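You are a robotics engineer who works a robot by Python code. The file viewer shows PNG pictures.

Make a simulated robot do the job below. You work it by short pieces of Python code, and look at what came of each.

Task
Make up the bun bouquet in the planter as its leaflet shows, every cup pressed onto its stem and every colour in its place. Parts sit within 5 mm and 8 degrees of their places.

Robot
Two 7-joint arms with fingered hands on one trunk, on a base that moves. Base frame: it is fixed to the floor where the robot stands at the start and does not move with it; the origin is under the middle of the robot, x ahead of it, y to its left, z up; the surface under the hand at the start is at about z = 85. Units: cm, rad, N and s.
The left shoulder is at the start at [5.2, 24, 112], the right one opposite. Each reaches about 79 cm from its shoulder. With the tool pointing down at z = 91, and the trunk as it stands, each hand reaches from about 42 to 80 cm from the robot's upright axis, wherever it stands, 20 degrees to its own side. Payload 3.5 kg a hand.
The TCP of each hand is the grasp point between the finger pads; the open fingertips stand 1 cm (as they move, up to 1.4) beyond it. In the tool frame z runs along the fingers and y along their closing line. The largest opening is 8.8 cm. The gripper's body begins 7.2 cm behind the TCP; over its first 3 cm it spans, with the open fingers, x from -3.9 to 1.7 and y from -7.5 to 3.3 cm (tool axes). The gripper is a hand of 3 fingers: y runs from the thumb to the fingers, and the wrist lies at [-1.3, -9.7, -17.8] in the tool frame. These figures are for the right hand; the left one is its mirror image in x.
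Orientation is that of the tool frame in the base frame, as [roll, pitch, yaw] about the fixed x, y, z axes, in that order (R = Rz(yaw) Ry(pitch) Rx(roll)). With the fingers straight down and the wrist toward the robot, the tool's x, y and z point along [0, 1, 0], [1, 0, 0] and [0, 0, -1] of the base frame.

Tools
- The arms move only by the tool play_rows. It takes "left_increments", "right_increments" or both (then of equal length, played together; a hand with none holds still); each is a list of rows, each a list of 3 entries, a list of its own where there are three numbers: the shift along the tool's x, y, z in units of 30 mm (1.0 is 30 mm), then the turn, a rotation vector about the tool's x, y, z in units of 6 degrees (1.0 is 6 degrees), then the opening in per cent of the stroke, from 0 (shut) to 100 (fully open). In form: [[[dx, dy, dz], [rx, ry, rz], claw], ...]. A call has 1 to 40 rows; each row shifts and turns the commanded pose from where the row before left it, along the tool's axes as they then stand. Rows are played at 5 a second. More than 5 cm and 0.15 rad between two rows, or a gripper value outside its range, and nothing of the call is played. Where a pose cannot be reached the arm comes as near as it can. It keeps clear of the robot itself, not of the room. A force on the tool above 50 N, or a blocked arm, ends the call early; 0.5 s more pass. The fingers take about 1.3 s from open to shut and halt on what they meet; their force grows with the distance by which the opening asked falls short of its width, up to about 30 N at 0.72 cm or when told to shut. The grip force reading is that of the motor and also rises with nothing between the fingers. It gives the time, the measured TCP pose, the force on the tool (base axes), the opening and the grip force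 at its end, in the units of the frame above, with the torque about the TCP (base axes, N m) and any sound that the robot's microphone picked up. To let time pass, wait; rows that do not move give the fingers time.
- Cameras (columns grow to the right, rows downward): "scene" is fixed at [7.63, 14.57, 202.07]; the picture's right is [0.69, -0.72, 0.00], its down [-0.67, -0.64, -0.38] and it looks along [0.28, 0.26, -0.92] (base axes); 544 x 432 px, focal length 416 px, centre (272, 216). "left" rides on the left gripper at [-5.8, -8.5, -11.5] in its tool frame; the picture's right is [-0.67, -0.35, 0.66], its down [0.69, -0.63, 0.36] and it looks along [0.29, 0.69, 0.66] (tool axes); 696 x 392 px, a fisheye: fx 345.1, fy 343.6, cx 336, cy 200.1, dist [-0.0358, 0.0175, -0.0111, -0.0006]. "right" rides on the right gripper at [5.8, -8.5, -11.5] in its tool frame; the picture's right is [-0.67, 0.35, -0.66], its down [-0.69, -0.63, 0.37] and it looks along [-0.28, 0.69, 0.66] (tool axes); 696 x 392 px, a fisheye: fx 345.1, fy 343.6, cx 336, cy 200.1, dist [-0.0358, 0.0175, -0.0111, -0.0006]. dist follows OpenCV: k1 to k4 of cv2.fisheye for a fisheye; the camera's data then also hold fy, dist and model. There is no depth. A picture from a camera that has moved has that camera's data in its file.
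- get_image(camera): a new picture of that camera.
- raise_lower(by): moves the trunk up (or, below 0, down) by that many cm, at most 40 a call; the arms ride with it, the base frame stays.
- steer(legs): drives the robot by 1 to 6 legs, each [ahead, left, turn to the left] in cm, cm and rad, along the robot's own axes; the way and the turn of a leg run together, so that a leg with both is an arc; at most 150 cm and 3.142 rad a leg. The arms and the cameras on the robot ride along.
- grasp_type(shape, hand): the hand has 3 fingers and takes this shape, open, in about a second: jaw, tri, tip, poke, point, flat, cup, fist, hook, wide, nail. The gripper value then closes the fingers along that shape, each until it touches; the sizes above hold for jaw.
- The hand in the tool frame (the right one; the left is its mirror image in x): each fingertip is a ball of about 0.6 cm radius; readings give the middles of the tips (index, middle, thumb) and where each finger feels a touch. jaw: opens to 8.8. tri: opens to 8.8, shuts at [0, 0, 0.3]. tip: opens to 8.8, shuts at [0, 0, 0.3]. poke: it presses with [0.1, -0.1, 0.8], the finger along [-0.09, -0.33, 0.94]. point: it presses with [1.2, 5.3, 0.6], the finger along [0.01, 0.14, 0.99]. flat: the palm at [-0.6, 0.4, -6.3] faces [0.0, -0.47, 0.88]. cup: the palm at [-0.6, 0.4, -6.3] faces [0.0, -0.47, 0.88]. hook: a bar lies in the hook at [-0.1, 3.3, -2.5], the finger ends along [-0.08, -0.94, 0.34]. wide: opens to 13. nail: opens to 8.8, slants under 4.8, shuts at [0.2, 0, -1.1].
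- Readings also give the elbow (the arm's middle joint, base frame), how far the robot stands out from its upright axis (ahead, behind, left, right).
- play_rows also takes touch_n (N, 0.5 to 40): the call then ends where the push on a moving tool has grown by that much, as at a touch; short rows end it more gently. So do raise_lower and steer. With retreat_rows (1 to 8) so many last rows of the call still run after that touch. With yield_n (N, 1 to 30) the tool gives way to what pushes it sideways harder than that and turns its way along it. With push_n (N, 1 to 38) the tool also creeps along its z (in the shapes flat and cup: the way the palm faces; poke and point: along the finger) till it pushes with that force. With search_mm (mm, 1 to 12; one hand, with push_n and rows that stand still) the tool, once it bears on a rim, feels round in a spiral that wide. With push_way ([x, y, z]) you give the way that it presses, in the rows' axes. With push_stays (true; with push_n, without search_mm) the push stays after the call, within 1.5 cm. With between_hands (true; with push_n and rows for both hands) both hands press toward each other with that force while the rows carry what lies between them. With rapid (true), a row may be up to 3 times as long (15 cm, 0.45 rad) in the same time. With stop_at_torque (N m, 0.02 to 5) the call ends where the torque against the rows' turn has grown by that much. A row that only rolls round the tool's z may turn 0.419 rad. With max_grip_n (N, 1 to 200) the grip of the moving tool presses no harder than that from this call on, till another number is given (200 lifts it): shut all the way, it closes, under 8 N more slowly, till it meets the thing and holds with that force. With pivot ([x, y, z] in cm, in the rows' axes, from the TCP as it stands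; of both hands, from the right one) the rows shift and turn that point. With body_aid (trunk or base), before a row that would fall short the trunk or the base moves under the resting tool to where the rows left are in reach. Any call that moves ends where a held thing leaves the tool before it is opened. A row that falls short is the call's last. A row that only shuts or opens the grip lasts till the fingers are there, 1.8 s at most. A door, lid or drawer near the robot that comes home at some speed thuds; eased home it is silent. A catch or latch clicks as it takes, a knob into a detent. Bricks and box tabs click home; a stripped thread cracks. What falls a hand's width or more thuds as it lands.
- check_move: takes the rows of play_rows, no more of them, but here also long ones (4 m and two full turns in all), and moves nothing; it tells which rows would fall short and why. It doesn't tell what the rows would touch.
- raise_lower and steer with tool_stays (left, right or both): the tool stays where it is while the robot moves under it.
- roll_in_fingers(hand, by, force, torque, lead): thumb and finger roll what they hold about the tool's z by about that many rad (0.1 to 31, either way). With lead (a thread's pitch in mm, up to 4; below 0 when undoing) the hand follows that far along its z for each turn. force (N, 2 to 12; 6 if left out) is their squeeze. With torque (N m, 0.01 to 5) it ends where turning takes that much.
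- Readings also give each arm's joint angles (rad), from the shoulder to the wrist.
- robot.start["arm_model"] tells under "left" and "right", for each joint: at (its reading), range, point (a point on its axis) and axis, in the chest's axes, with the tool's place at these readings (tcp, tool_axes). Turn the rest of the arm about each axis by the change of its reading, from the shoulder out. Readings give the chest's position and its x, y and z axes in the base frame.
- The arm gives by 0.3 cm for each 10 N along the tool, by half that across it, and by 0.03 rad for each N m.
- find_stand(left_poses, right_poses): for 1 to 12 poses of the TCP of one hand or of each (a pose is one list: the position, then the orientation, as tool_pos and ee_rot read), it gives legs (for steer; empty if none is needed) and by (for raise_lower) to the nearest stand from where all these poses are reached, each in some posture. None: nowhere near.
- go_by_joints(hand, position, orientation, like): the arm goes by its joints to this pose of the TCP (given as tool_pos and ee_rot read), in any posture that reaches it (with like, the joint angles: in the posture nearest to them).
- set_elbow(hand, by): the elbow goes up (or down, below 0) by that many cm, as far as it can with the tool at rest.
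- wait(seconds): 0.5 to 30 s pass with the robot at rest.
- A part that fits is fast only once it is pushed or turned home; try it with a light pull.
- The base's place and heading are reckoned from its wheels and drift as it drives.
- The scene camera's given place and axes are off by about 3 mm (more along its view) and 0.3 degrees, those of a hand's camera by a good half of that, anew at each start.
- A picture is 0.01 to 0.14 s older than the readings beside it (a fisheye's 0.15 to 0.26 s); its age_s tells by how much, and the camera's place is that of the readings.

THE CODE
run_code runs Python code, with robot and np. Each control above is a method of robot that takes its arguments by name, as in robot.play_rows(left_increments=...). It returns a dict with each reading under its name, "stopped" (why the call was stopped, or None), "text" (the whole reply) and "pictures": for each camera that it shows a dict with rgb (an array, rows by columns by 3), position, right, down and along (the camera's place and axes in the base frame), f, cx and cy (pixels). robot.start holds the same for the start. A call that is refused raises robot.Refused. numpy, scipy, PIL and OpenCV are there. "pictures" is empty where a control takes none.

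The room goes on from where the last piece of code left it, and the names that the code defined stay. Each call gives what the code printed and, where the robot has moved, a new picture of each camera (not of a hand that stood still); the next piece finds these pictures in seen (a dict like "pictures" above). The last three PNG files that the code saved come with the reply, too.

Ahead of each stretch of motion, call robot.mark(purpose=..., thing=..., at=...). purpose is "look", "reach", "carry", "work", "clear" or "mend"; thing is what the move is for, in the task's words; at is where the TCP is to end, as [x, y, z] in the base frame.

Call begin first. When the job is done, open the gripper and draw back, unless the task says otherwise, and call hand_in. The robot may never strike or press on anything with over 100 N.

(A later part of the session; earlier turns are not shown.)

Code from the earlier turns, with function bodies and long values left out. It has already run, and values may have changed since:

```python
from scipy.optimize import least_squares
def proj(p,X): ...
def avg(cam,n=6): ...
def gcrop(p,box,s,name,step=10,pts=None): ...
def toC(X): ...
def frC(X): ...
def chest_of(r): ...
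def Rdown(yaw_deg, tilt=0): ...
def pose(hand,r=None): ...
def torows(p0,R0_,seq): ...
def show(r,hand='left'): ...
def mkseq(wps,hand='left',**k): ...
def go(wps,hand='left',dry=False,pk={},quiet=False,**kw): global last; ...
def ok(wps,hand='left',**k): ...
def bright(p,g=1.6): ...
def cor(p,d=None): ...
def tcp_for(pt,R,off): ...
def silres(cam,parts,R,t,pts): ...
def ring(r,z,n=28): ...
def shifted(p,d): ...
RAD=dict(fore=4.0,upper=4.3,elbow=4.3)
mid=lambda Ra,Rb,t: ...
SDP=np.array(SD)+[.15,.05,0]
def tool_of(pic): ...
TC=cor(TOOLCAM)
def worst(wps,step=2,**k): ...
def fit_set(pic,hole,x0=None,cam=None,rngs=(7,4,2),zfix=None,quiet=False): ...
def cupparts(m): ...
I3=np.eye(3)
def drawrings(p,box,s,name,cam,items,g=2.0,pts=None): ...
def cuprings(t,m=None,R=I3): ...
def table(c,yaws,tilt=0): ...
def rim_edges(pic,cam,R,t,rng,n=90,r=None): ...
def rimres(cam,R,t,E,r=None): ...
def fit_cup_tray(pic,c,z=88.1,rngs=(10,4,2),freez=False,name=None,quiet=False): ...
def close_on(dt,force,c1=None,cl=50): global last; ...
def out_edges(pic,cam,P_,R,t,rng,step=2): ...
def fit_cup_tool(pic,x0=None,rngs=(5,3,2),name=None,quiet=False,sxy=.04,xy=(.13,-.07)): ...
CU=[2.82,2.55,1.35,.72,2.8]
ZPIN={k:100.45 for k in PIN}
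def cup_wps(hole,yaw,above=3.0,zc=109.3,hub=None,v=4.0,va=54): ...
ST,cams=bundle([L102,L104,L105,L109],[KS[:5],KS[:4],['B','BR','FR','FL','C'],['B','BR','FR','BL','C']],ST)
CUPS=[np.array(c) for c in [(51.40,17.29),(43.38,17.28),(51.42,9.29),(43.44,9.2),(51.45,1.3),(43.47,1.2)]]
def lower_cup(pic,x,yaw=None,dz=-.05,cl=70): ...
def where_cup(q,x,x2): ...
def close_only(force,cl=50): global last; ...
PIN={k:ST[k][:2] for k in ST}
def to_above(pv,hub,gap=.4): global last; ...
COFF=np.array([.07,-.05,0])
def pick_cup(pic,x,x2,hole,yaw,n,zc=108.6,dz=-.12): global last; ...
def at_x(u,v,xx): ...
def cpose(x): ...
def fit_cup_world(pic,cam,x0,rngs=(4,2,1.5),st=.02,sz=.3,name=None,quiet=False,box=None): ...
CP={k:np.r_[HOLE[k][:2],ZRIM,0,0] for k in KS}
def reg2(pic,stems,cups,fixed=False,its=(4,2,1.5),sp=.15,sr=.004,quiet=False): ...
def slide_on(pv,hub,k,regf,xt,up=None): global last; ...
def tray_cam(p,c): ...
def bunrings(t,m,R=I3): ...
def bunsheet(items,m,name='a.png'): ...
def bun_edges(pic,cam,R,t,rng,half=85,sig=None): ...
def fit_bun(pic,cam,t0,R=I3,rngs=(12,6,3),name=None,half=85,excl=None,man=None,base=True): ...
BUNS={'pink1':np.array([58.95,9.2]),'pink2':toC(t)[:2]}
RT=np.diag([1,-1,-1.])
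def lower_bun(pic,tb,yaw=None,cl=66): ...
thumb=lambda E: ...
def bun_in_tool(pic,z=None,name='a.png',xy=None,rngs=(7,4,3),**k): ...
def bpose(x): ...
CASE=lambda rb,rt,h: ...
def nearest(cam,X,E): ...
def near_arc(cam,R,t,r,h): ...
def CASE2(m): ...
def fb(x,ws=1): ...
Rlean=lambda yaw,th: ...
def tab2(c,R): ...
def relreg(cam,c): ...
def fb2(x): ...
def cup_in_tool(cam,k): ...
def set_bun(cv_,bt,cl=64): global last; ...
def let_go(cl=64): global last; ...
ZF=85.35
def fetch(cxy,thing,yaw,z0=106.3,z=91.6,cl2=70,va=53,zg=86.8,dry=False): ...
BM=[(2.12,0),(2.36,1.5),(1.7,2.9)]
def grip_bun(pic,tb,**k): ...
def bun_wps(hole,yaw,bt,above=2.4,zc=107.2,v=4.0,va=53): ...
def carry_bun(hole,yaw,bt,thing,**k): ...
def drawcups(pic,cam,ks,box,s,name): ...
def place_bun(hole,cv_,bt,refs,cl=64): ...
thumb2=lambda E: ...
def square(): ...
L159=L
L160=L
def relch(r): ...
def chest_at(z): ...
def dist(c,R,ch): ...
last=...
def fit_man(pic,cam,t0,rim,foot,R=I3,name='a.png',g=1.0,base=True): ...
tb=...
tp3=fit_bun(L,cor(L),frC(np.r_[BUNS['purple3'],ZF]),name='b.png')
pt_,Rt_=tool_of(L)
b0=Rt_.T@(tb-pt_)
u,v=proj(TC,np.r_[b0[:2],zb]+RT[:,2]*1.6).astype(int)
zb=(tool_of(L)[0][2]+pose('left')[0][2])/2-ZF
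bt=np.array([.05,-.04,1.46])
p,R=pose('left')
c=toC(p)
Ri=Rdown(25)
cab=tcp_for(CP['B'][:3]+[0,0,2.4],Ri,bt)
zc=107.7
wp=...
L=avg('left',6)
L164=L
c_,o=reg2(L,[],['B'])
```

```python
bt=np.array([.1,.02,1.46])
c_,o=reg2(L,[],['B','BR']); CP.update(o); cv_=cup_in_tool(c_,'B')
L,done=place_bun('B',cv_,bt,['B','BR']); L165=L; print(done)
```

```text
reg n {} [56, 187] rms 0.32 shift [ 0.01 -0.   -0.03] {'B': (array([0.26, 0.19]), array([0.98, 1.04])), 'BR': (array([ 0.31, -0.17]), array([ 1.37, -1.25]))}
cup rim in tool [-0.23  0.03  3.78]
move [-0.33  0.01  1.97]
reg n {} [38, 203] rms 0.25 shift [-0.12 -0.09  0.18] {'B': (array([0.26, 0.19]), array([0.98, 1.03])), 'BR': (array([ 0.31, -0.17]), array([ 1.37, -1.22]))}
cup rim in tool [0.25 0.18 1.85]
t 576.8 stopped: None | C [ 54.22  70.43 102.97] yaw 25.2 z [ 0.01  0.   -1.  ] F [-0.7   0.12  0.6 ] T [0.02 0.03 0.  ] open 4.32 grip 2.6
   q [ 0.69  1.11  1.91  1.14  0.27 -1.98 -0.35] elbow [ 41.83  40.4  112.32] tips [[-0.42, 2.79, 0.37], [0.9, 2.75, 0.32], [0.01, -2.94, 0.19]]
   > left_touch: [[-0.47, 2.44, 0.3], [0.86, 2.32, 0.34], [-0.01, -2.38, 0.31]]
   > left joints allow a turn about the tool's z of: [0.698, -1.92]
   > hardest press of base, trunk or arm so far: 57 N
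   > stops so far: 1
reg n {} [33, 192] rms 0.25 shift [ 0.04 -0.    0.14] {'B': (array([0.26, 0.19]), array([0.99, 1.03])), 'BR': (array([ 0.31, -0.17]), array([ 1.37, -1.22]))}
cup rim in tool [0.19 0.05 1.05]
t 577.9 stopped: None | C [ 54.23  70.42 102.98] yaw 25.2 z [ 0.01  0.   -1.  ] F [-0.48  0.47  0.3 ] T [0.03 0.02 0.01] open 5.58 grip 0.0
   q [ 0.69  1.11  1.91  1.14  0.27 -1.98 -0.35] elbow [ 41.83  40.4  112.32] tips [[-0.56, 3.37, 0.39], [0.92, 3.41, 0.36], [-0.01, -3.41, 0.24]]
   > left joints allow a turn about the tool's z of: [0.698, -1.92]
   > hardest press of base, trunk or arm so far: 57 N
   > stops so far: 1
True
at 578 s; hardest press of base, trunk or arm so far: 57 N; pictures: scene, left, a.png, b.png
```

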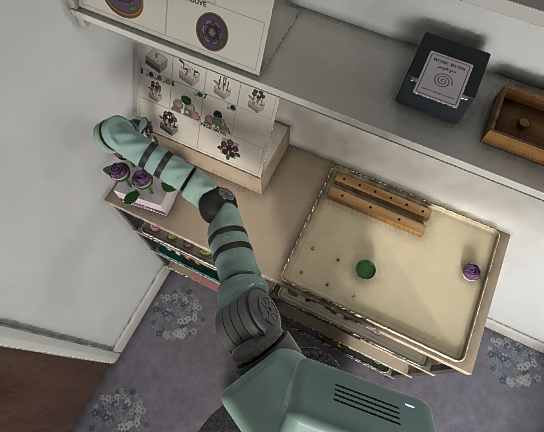

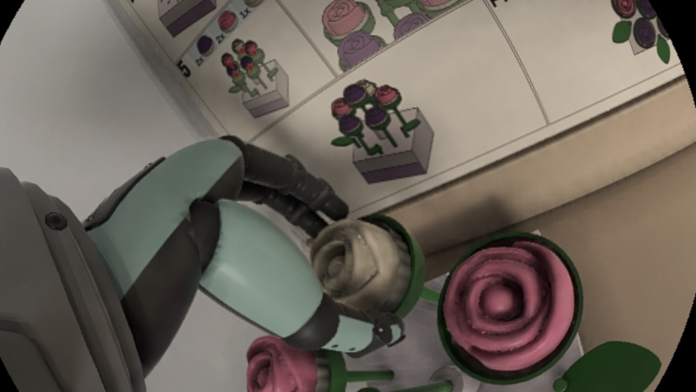

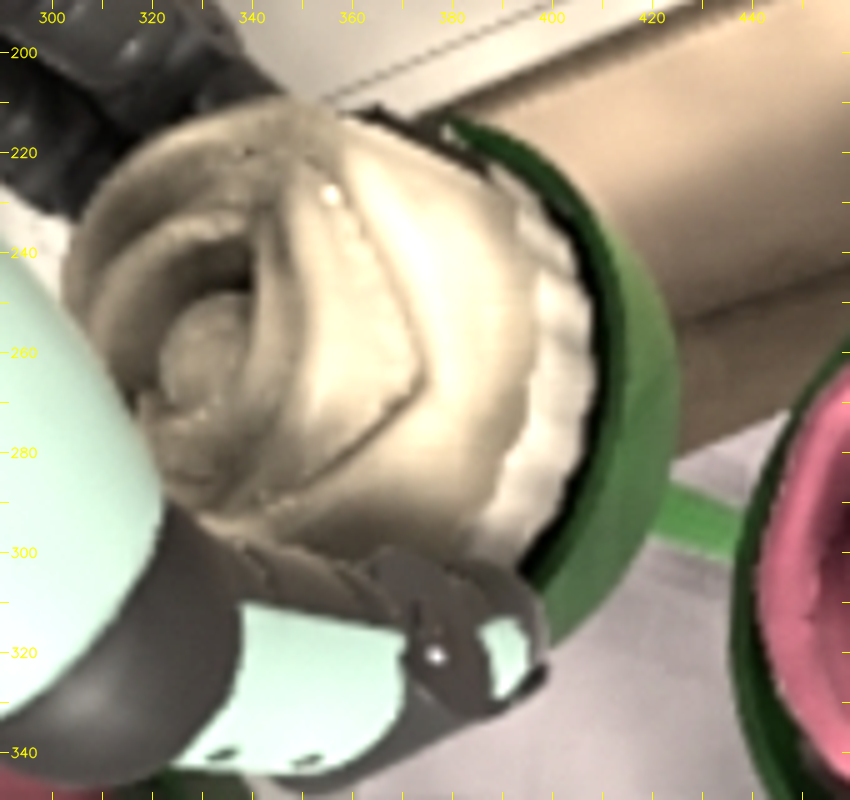

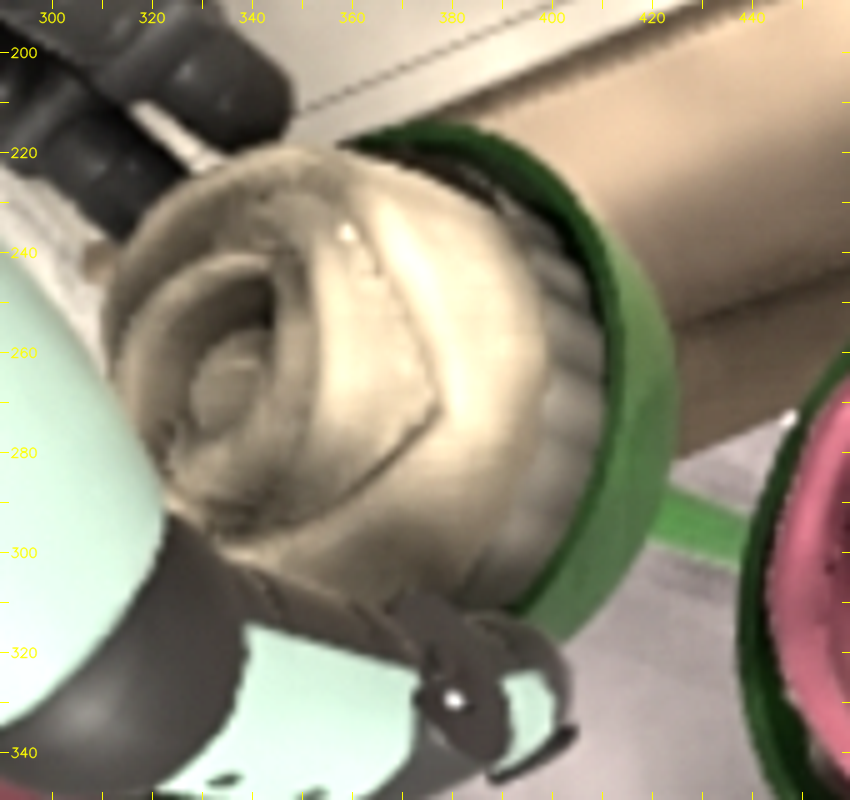

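```python
ch=chest_of(last)
print(table(np.r_[CUPS[4][:2],87.9],[0,15,25,30,35,40,45,50,55]))
print(table(np.r_[CUPS[4][:2],91.8],[0,15,25,30,35,40,45,50,55]))
def fetch_wps(cxy,yaw,z0=107,z=91.8,cl2=74,va=54,dz=1):
    p,R=pose('left'); c=toC(p); Rg=Rdown(yaw); h=tcp_for(np.r_[cxy[:2],z],Rg,COFF); zt=max(z0,106.3)
    m=np.array([va,(54+h[1])/2,(zt+z+3)/2+dz])
    return [(c+[0,0,1.3],R,None,1.1),(np.r_[c[:2],z0],R,None,2.2),([(c[0]+51)/2,55,zt+.5],mid(R,Rg,.15),None,4),(m,mid(R,Rg,.65),cl2,4.4),(h+[0,1.5,2.2],Rg,cl2,4),(h,Rg,cl2,1.8)]
for y in (30,45):
  for va in (51,54):
    wp=fetch_wps(CUPS[4],y,va=va); print(y,va); out=worst(wp,blend=1.4); print([round(o[0],1) for o in out]); print(ok(wp+[(wp[-1][0]-[0,0,3.9],None,None,4)],blend=1.4))
print(RAD); print(PIN,ZPIN,ST)
```

```text
0:0.38/2 15:0.44/2 25:0.36/2 30:0.32/2 35:0.31/4 40:0.29/4 45:0.30/5 50:0.32/5 55:0.41/6
0:0.32/3 15:0.36/3 25:0.25/5 30:0.24/4 35:0.23/6 40:0.24/6 45:0.32/6 50:0.33/7 55:0.41/7
30 51
worst-case clearance 4.8 fore-tray at [51.4   2.55 93.42]
[np.float64(8.0), np.float64(8.9), np.float64(7.9), np.float64(6.2), np.float64(5.9), np.float64(8.3), np.float64(7.0), np.float64(4.8), np.float64(5.7), np.float64(7.0), np.float64(4.8), np.float64(5.4), np.float64(5.4)]
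(False, 24)
30 54
worst-case clearance 4.3 elbow-tray at [ 53.81  31.28 102.65]
[np.float64(8.0), np.float64(8.9), np.float64(7.9), np.float64(6.2), np.float64(5.9), np.float64(8.2), np.float64(4.3), np.float64(4.3), np.float64(5.2), np.float64(6.7), np.float64(4.8), np.float64(5.4), np.float64(5.4)]
(True, 24)
45 51
worst-case clearance 4.8 fore-tray at [ 51.07  23.54 100.6 ]
[np.float64(8.0), np.float64(8.9), np.float64(7.8), np.float64(6.1), np.float64(6.0), np.float64(8.7), np.float64(6.8), np.float64(4.8), np.float64(5.5), np.float64(6.6), np.float64(6.7), np.float64(7.2), np.float64(7.2)]
(False, 24)
45 54
worst-case clearance 4.3 elbow-tray at [ 53.81  31.29 102.65]
[np.float64(8.0), np.float64(8.9), np.float64(7.8), np.float64(6.1), np.float64(5.9), np.float64(6.8), np.float64(4.3), np.float64(4.4), np.float64(5.1), np.float64(6.4), np.float64(6.7), np.float64(7.2), np.float64(7.2)]
(False, 24)
{'fore': 4.0, 'upper': 4.3, 'elbow': 4.3}
{'B': array([53.93, 70.34]), 'BR': array([50.7 , 64.47]), 'FR': array([44.33, 66.01]), 'FL': array([43.28, 72.5 ]), 'BL': array([49.35, 75.26]), 'C': array([48.4 , 69.63])} {'B': 100.45, 'BR': 100.45, 'FR': 100.45, 'FL': 100.45, 'BL': 100.45, 'C': 104.53} {'B': array([ 53.93,  70.34, 100.45,  -0.01,  -0.  ]), 'BR': array([ 50.7 ,  64.47, 100.45,  -0.02,  -0.01]), 'FR': array([ 44.33,  66.01, 100.45,   0.  ,   0.01]), 'FL': array([ 43.28,  72.5 , 100.45,   0.04,   0.  ]), 'BL': array([ 49.35,  75.26, 100.45,   0.01,   0.02]), 'C': array([ 48.4 ,  69.63, 104.53,  -0.03,  -0.04])}
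at 578 s; hardest press of base, trunk or arm so far: 57 N; pictures: scene
```

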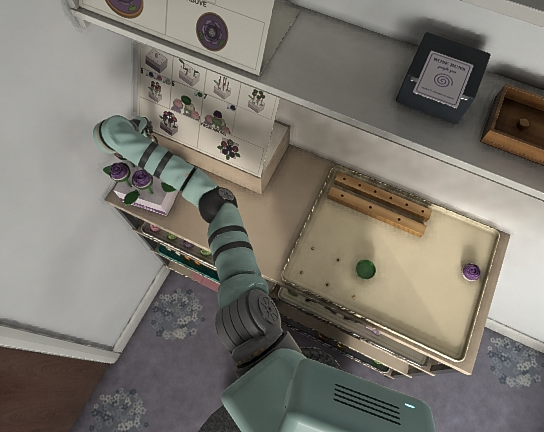

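```python
for y in (20,25,30,35):
  for va in (54,56.5):
    wp=fetch_wps(CUPS[4],y,va=va); 
    p_,R_,seq=mkseq(wp+[(wp[-1][0]-[0,0,3.9],None,None,4)],'left',blend=1.4); rows=torows(p_,R_,seq)
    print(y,va,robot.check_move(left_increments=rows)['text'].split('\n')[0][:260])
```

```text
20 54 left hand would fall short: row 15, 16 (row 15: joint 4, 6 at its end (1 is at the shoulder); short by 1.8 cm and 0.017 rad; another posture of the arm reaches the last pose; with body_aid the robot looks for a place from which the rows are in reach)
20 56.5 every row is in reach
25 54 every row is in reach
25 56.5 every row is in reach
30 54 every row is in reach
30 56.5 every row is in reach
35 54 left hand would fall short: row 20, 21 (row 20: the arm would meet the robot's body; short by 2.0 cm and 0.0 rad; another posture of the arm reaches the last pose; with body_aid the robot looks for a place from which the rows are in reach)
35 56.5 left hand would fall short: row 20, 21 (row 20: the arm would meet the robot's body; short by 0.9 cm and 0.0 rad; another posture of the arm reaches the last pose; with body_aid the robot looks for a place from which the rows are in reach)
at 578 s; hardest press of base, trunk or arm so far: 57 N; pictures: scene
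```

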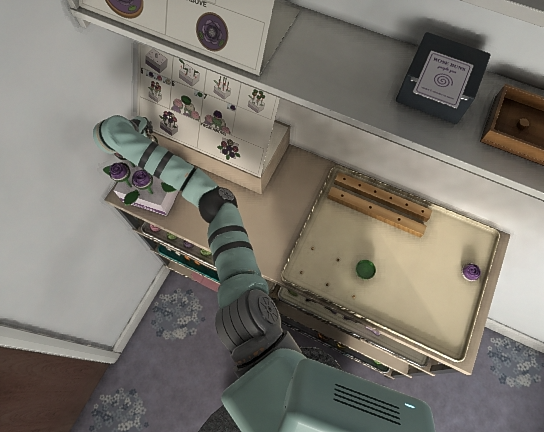

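```python
wp=fetch_wps(CUPS[4],25,va=55.5); worst(wp,blend=1.4); good=ok(wp+[(wp[-1][0]-[0,0,3.9],None,None,4)],blend=1.4); print(good)
if good[0]:
    robot.mark(purpose='reach',thing='centre cup',at=[float(v) for v in frC(np.r_[CUPS[4][:2],87.9])])
    go(wp,pk=dict(blend=1.4)); L=avg('left',6); L166=L
    x=fit_cup_tray(L,CUPS[4],z=88.1,freez=True,name='a.png'); print(x)
    S=avg('scene',8); S166=S; gcrop(bright(S,1.3),(95,125,205,225),9,'b.png')
```

```text
worst-case clearance 4.0 fore-tray at [52.39  8.7  95.9 ]
(True, 24)
t 584.1 stopped: None | C [51.34  1.31 91.84] yaw 25.0 z [-0.  0. -1.] F [-0.36  1.16  0.1 ] T [ 0.02 -0.02 -0.02] open 6.53 grip 0.0
   q [ 0.32 -0.04 -0.26  2.15  0.56 -2.78  2.07] elbow [26.9  14.73 91.5 ] tips [[-0.54, 3.77, 0.4], [0.91, 3.83, 0.26], [0.02, -3.85, 0.33]]
   > left joints allow a turn about the tool's z of: [6.283, -0.175]
   > hardest press of base, trunk or arm so far: 57 N
   > stops so far: 1
cup [51.28  1.55 87.81] n 30 rms 2.60
[51.28  1.55 87.81]
at 584 s; hardest press of base, trunk or arm so far: 57 N; pictures: scene, left, a.png, b.png
```

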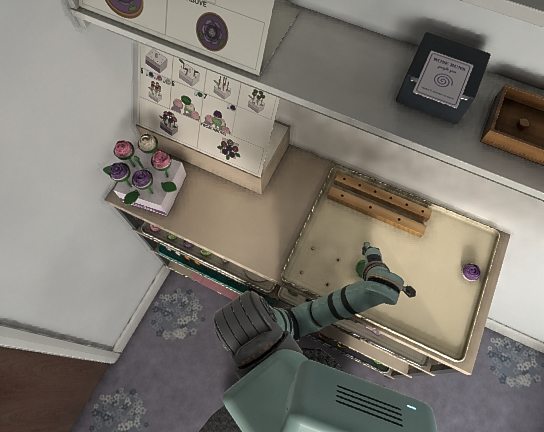

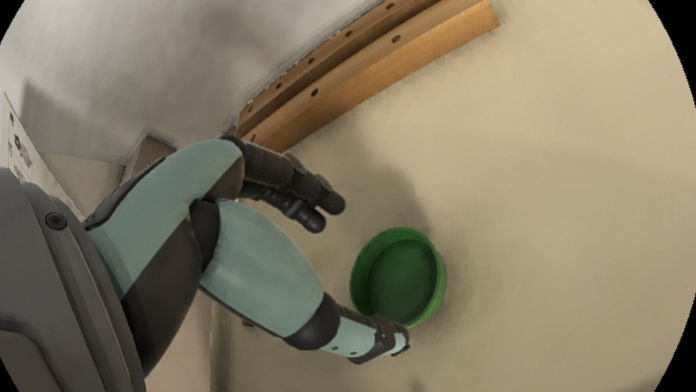

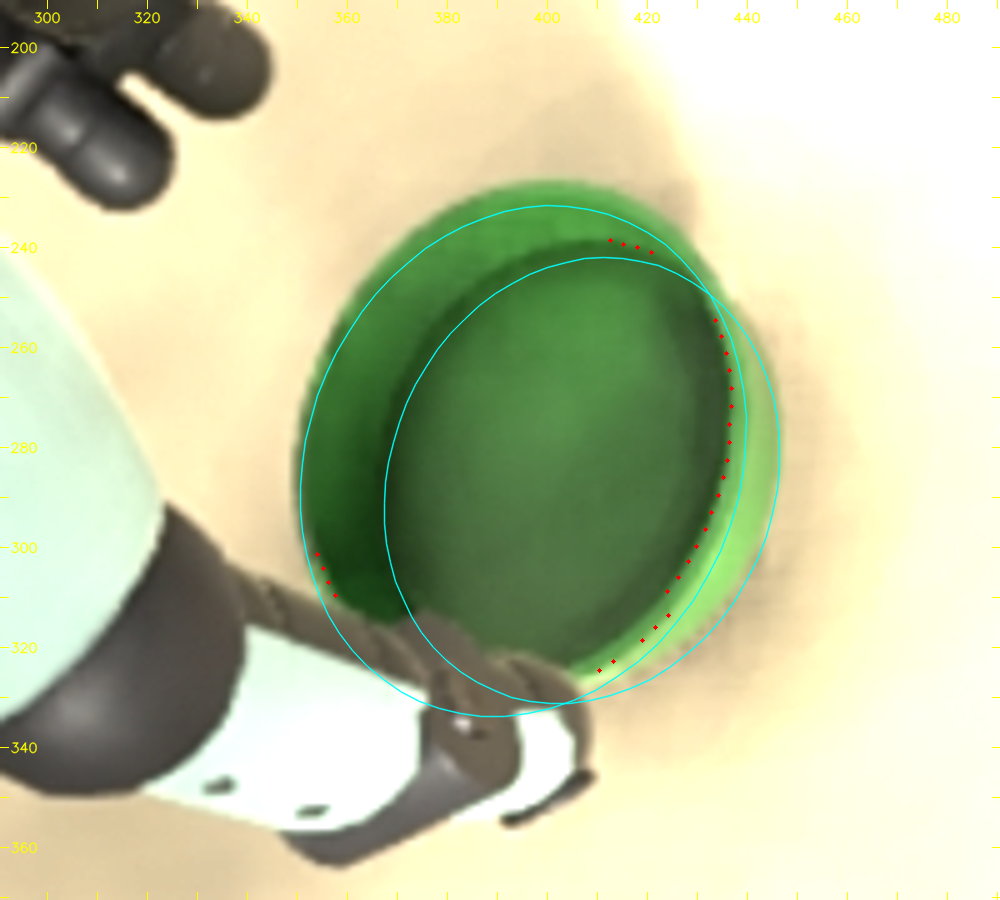

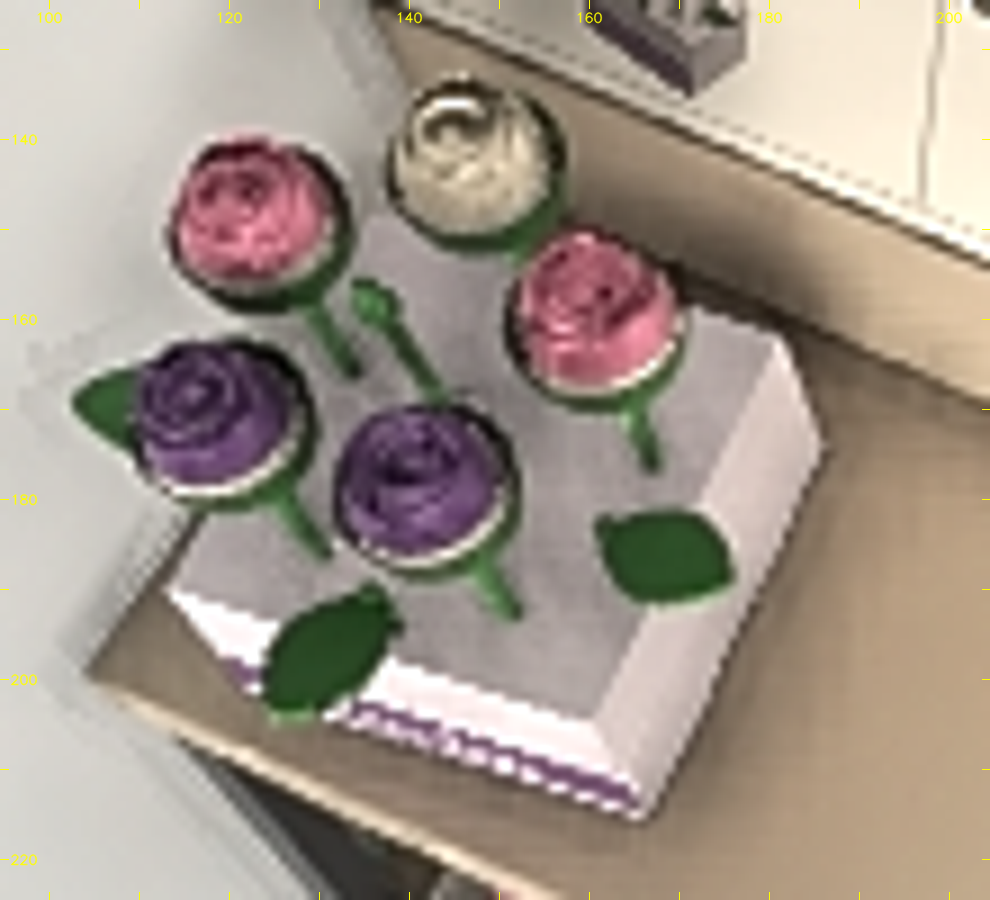

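```python
gcrop(bright(L,1.1),(330,210,470,350),7,'a.png')
```

```text
at 584 s; hardest press of base, trunk or arm so far: 57 N; pictures: a.png
```

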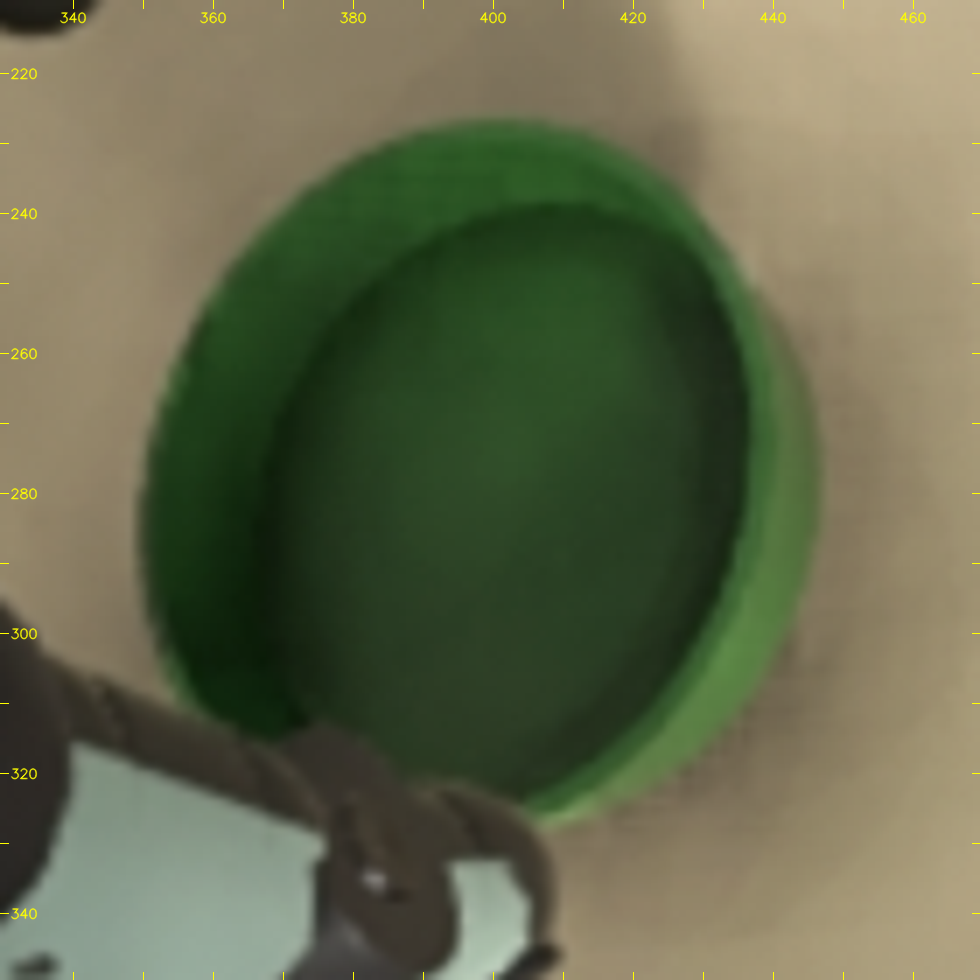

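```python
cam=cor(L); x=np.r_[CUPS[4][:2],88.1]
for rng in (10,4,2):
    E2=out_edges(L,cam,cupparts(CU)[0],I3,frC(x),rng); E=rim_edges(L,cam,I3,frC(x),rng); E=E[(E[:,0]>412)&(E[:,1]>250)] if rng<10 else E[:0]
    s=least_squares(lambda x:np.r_[silres(cam,cupparts(CU),I3,frC(x),E2)/.5,rimres(cam,I3,frC(x),E)/.5 if len(E) else [],(x[2]-88.15)/.2],x,loss='soft_l1'); x=s.x
print(x,len(E2),len(E),np.sqrt(np.mean(s.fun**2)))
drawrings(L,(330,210,470,350),7,'a.png',cam,cuprings(frC(x))[:2],1.3,np.vstack([E,E2]))
xcup=x
# centre stem from earlier pictures
for nm,pic,cups in (('L159',L159,['BR']),('L160',L160,['BR']),('L164',L164,['B','BR'])):
    c_,o=reg2(pic,[],cups,fixed=True,quiet=True)
    try: xs,Es=fit_set(pic,'C',x0=np.r_[47.9,69.85,104.53],cam=c_,zfix=104.53)
    except Exception as e: print(nm,e)
Sp=shifted(S166,SDP)
gcrop(bright(Sp,1.3),(122,145,152,175),30,'b.png',step=2,pts=np.array([proj(Sp,frC(np.r_[47.9,69.85,104.53])),proj(Sp,frC(np.r_[48.24,69.62,104.53]))]))
```

```text
[51.4   1.35 88.14] 108 22 0.7881445750857357
C top [ 47.98  69.82 104.53] lean [-0.19  0.29] base off [-0.08 -0.09] n 56 rms 0.87
C top [ 47.99  69.59 104.53] lean [-0.21 -0.04] base off [-0.04  0.01] n 45 rms 0.78
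C top [ 48.05  69.76 104.53] lean [-0.12  0.32] base off [-0.07 -0.18] n 21 rms 0.86
at 584 s; hardest press of base, trunk or arm so far: 57 N; pictures: a.png, b.png
```

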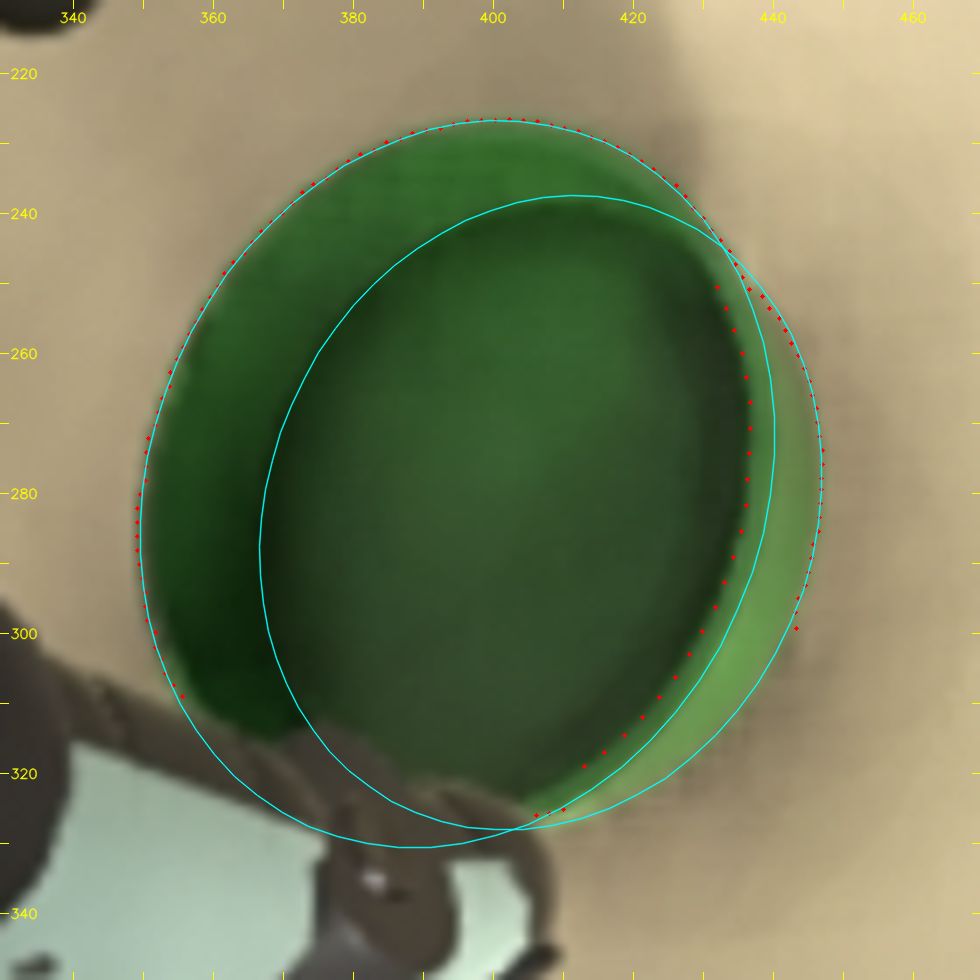

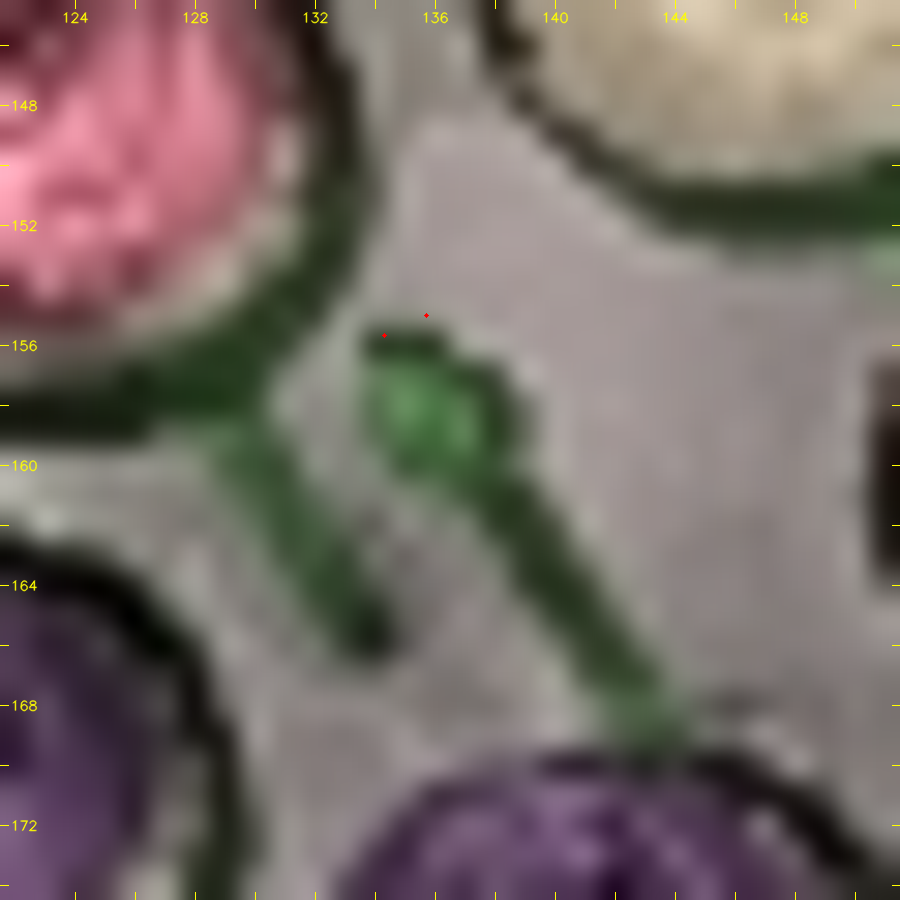

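```python
ST['C']=np.array([47.93,69.78,104.53,-.04,-.04]); PIN['C']=ST['C'][:2].copy()
L=lower_cup(L,xcup,dz=-.12,cl=73); L167=L; show(last)
pt_,Rt_=tool_of(L); print('pred',Rt_.T@(frC(xcup)-pt_))
xt,Rc,hub=fit_cup_tool(L,xy=COFF[:2],sxy=.2,name='a.png'); e=xt[:3]-COFF-[0,0,-.12]; print('off',e)
```

```text
t 585.5 stopped: None | C [51.45  1.33 87.95] yaw 25.0 z [-0.  0. -1.] F [-0.03 -0.1   0.5 ] T [-0.01 -0.02 -0.04] open 6.5 grip 0.1
   q [ 0.27  0.09 -0.34  2.09  0.56 -2.63  2.12] elbow [27.63 18.82 90.83] tips [[-0.54, 3.77, 0.4], [0.91, 3.83, 0.26], [0.02, -3.85, 0.33]]
   > left joints allow a turn about the tool's z of: [6.109, -0.349]
   > hardest press of base, trunk or arm so far: 57 N
   > stops so far: 1
pred [-0.01 -0.04 -0.15]
rim in tool [-0.05 -0.09 -0.16] tilt [-0.2  -0.09] hub [-0.06 -0.08  2.64] n 58 92 rms 0.25
off [-0.12 -0.04 -0.04]
at 585 s; hardest press of base, trunk or arm so far: 57 N; pictures: scene, left, a.png
```

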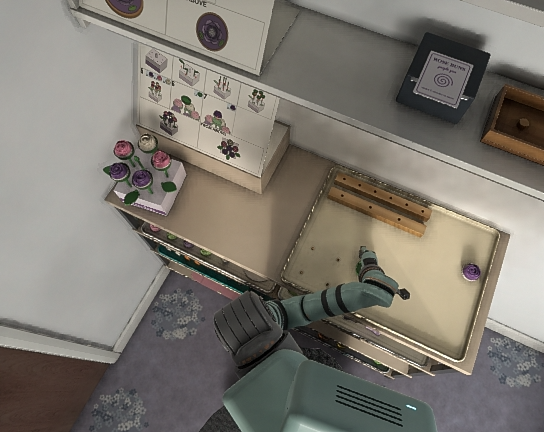

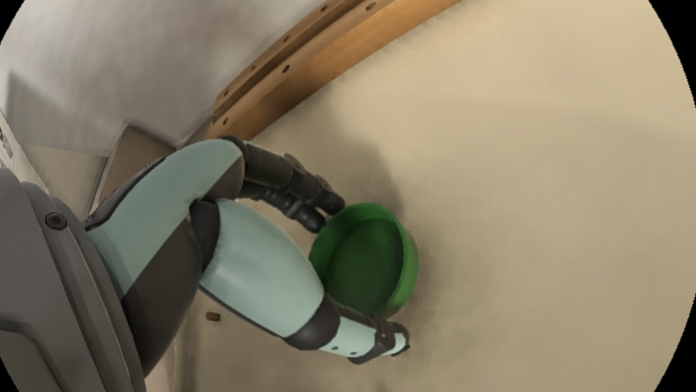

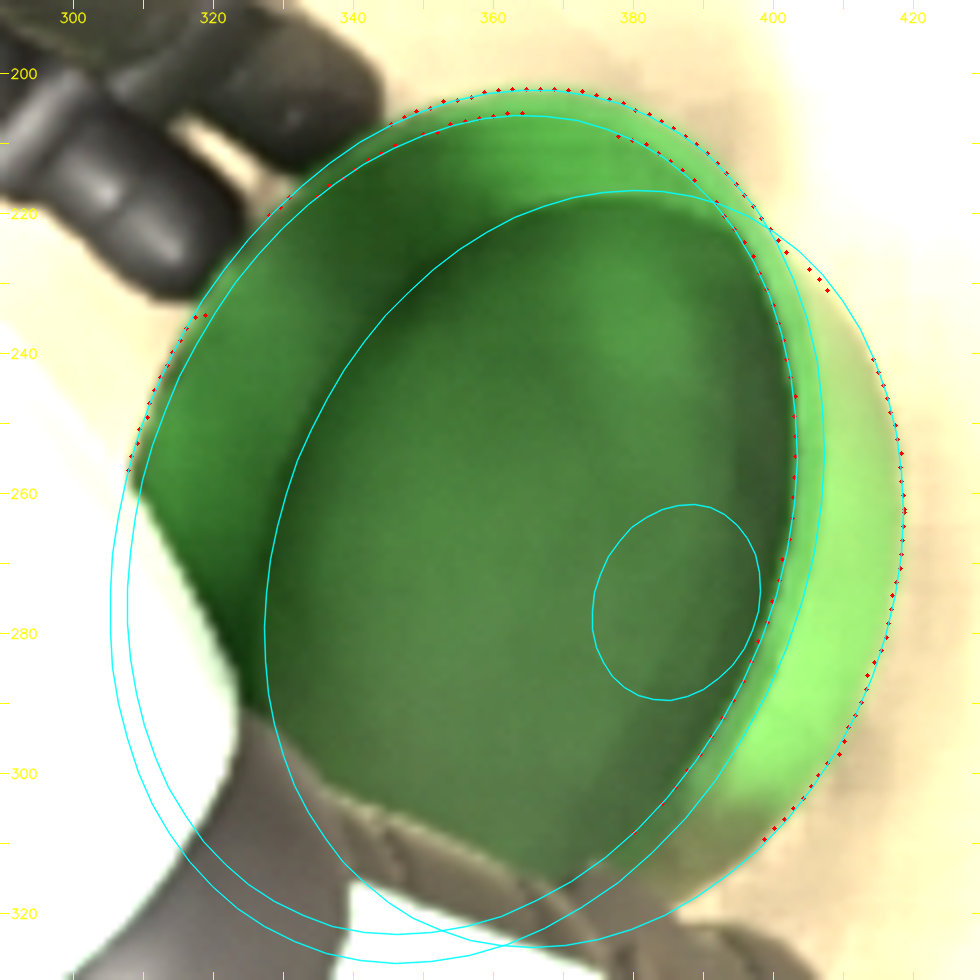

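```python
close_on(e*[.8,1,0],8)
L=avg('left',5); L168=L
xt,Rc,hub=fit_cup_tool(L,xy=COFF[:2],sxy=.06,name='a.png')
ch=chest_of(last)
for y in (25,35,43):
  for va in (54,56):
    wp=cup_wps('C',y,above=2.9,zc=110.5,hub=hub,va=va); worst(wp,blend=1.4); print(y,va,ok(wp+[(wp[-1][0]-[0,0,4.3],None,None,4)],blend=1.4), wp[-1][0])
```

```text
t 587.1 stopped: None | C [51.41  1.36 88.02] yaw 25.0 z [-0.  0. -1.] F [ 0.25  0.45 -1.1 ] T [ 0.   -0.02 -0.05] open 4.91 grip 8.0
   q [ 0.27  0.09 -0.34  2.09  0.56 -2.63  2.12] elbow [27.63 18.82 90.83] tips [[-0.57, 3.03, 0.24], [0.9, 3.11, 0.3], [-0.04, -3.04, 0.37]]
   > left_touch: [[-0.5, 2.85, 0.18], [0.77, 2.69, 0.17], [0.07, -2.67, 0.2]]
   > left joints allow a turn about the tool's z of: [6.109, -0.349]
   > hardest press of base, trunk or arm so far: 57 N
   > stops so far: 1
rim in tool [-0.02  0.07 -0.32] tilt [0.88 0.1 ] hub [-0.02  0.02  2.48] n 52 88 rms 0.33
worst-case clearance 2.0 fore-tray at [51.41  1.36 88.47]
25 54 (True, 26) [ 47.9   69.79 109.91]
worst-case clearance 2.0 fore-tray at [51.41  1.36 88.47]
25 56 (True, 26) [ 47.9   69.79 109.91]
worst-case clearance 2.0 fore-tray at [51.41  1.36 88.47]
35 54 (True, 26) [ 47.9   69.78 109.91]
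worst-case clearance 2.0 fore-tray at [51.41  1.36 88.47]
35 56 (True, 26) [ 47.9   69.78 109.91]
worst-case clearance 2.0 fore-tray at [51.41  1.36 88.47]
43 54 (True, 26) [ 47.9   69.78 109.91]
worst-case clearance 2.0 fore-tray at [51.41  1.36 88.47]
43 56 (True, 26) [ 47.9   69.78 109.91]
at 587 s; hardest press of base, trunk or arm so far: 57 N; pictures: scene, left, a.png
```

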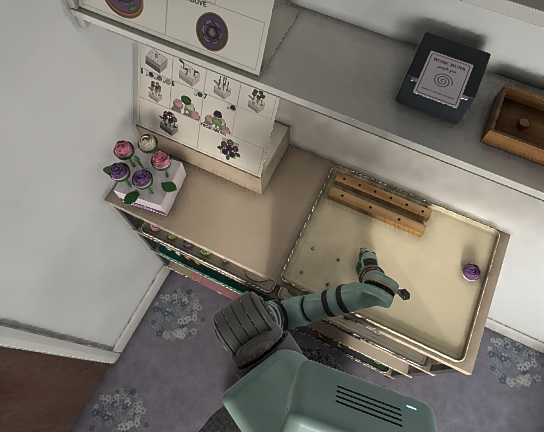

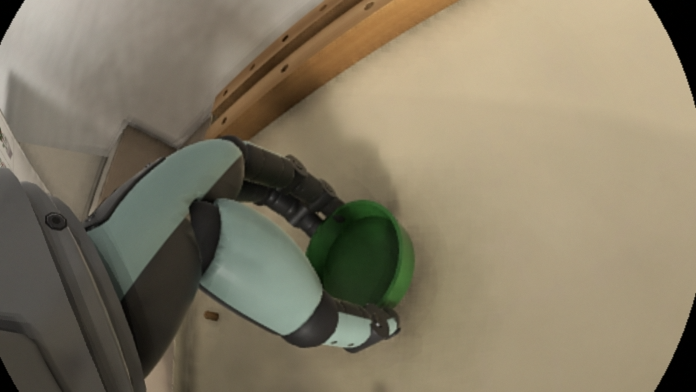

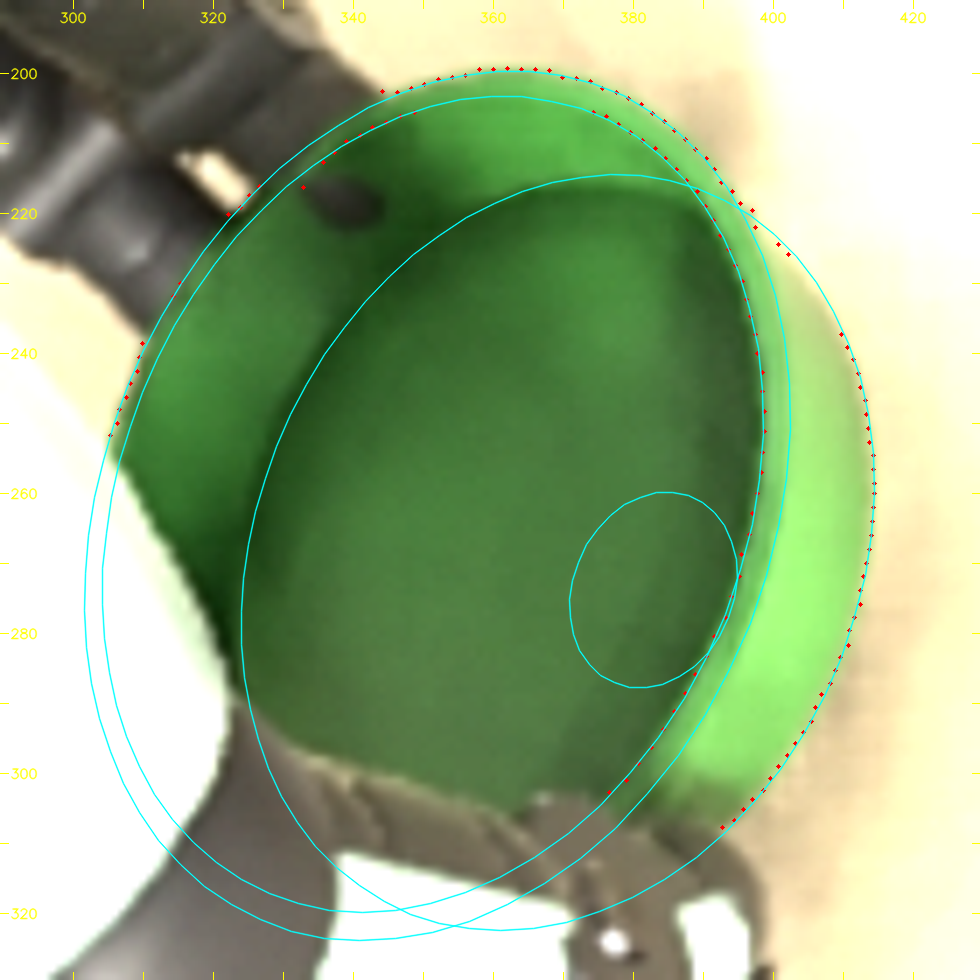

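```python
wp=cup_wps('C',42,above=2.9,zc=110.5,hub=hub,va=55.5)
robot.mark(purpose='carry',thing='centre cup to its stem',at=[float(v) for v in frC(np.r_[PIN['C'],ZPIN['C']+1])])
r=go(wp,pk=dict(blend=1.4))
L=avg('left',8); L169=L
xt,Rc,hub=fit_cup_tool(L,name='b.png',xy=xt[:2],sxy=.08)
c_,o=reg2(L,[],['BR','FR','B'])
xs,Es=fit_set(L,'C',x0=ST['C'],cam=c_,zfix=104.53)
drawrings(L,(360,210,560,392),5.5,'a.png',c_,[ring(.22,0,24)+frC(xs[:3])],1.8,Es)
```

```text
t 593.1 stopped: None | C [ 48.06  69.86 109.55] yaw 41.9 z [ 0. -0. -1.] F [-0.38 -0.2   0.3 ] T [-0.   -0.01  0.  ] open 4.76 grip 8.1
   q [ 0.65  1.1   1.8   1.43  0.37 -2.25  0.02] elbow [ 41.9   40.21 111.91] tips [[-0.57, 3.03, 0.24], [0.87, 2.93, 0.39], [-0.07, -2.99, 0.13]]
   > left_touch: [[-0.46, 2.66, 0.23], [0.79, 2.51, 0.21], [-0.13, -2.65, 0.22]]
   > left joints allow a turn about the tool's z of: [1.222, -2.094]
   > hardest press of base, trunk or arm so far: 57 N
   > stops so far: 1
rim in tool [-0.06  0.09 -0.36] tilt [ 0.34 -0.01] hub [-0.06  0.08  2.44] n 45 74 rms 0.23
reg n {} [72, 76, 39] rms 0.40 shift [-0.04  0.02  0.13] {'BR': (array([ 0.41, -0.31]), array([-0.14, -1.59])), 'FR': (array([-0.12, -0.02]), array([-0.54, -0.69])), 'B': (array([0.33, 0.15]), array([1.18, 0.42]))}
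C top [ 48.1   69.72 104.53] lean [-0.14  0.31] base off [-0.   -0.21] n 45 rms 0.83
at 593 s; hardest press of base, trunk or arm so far: 57 N; pictures: scene, left, b.png, a.png
```

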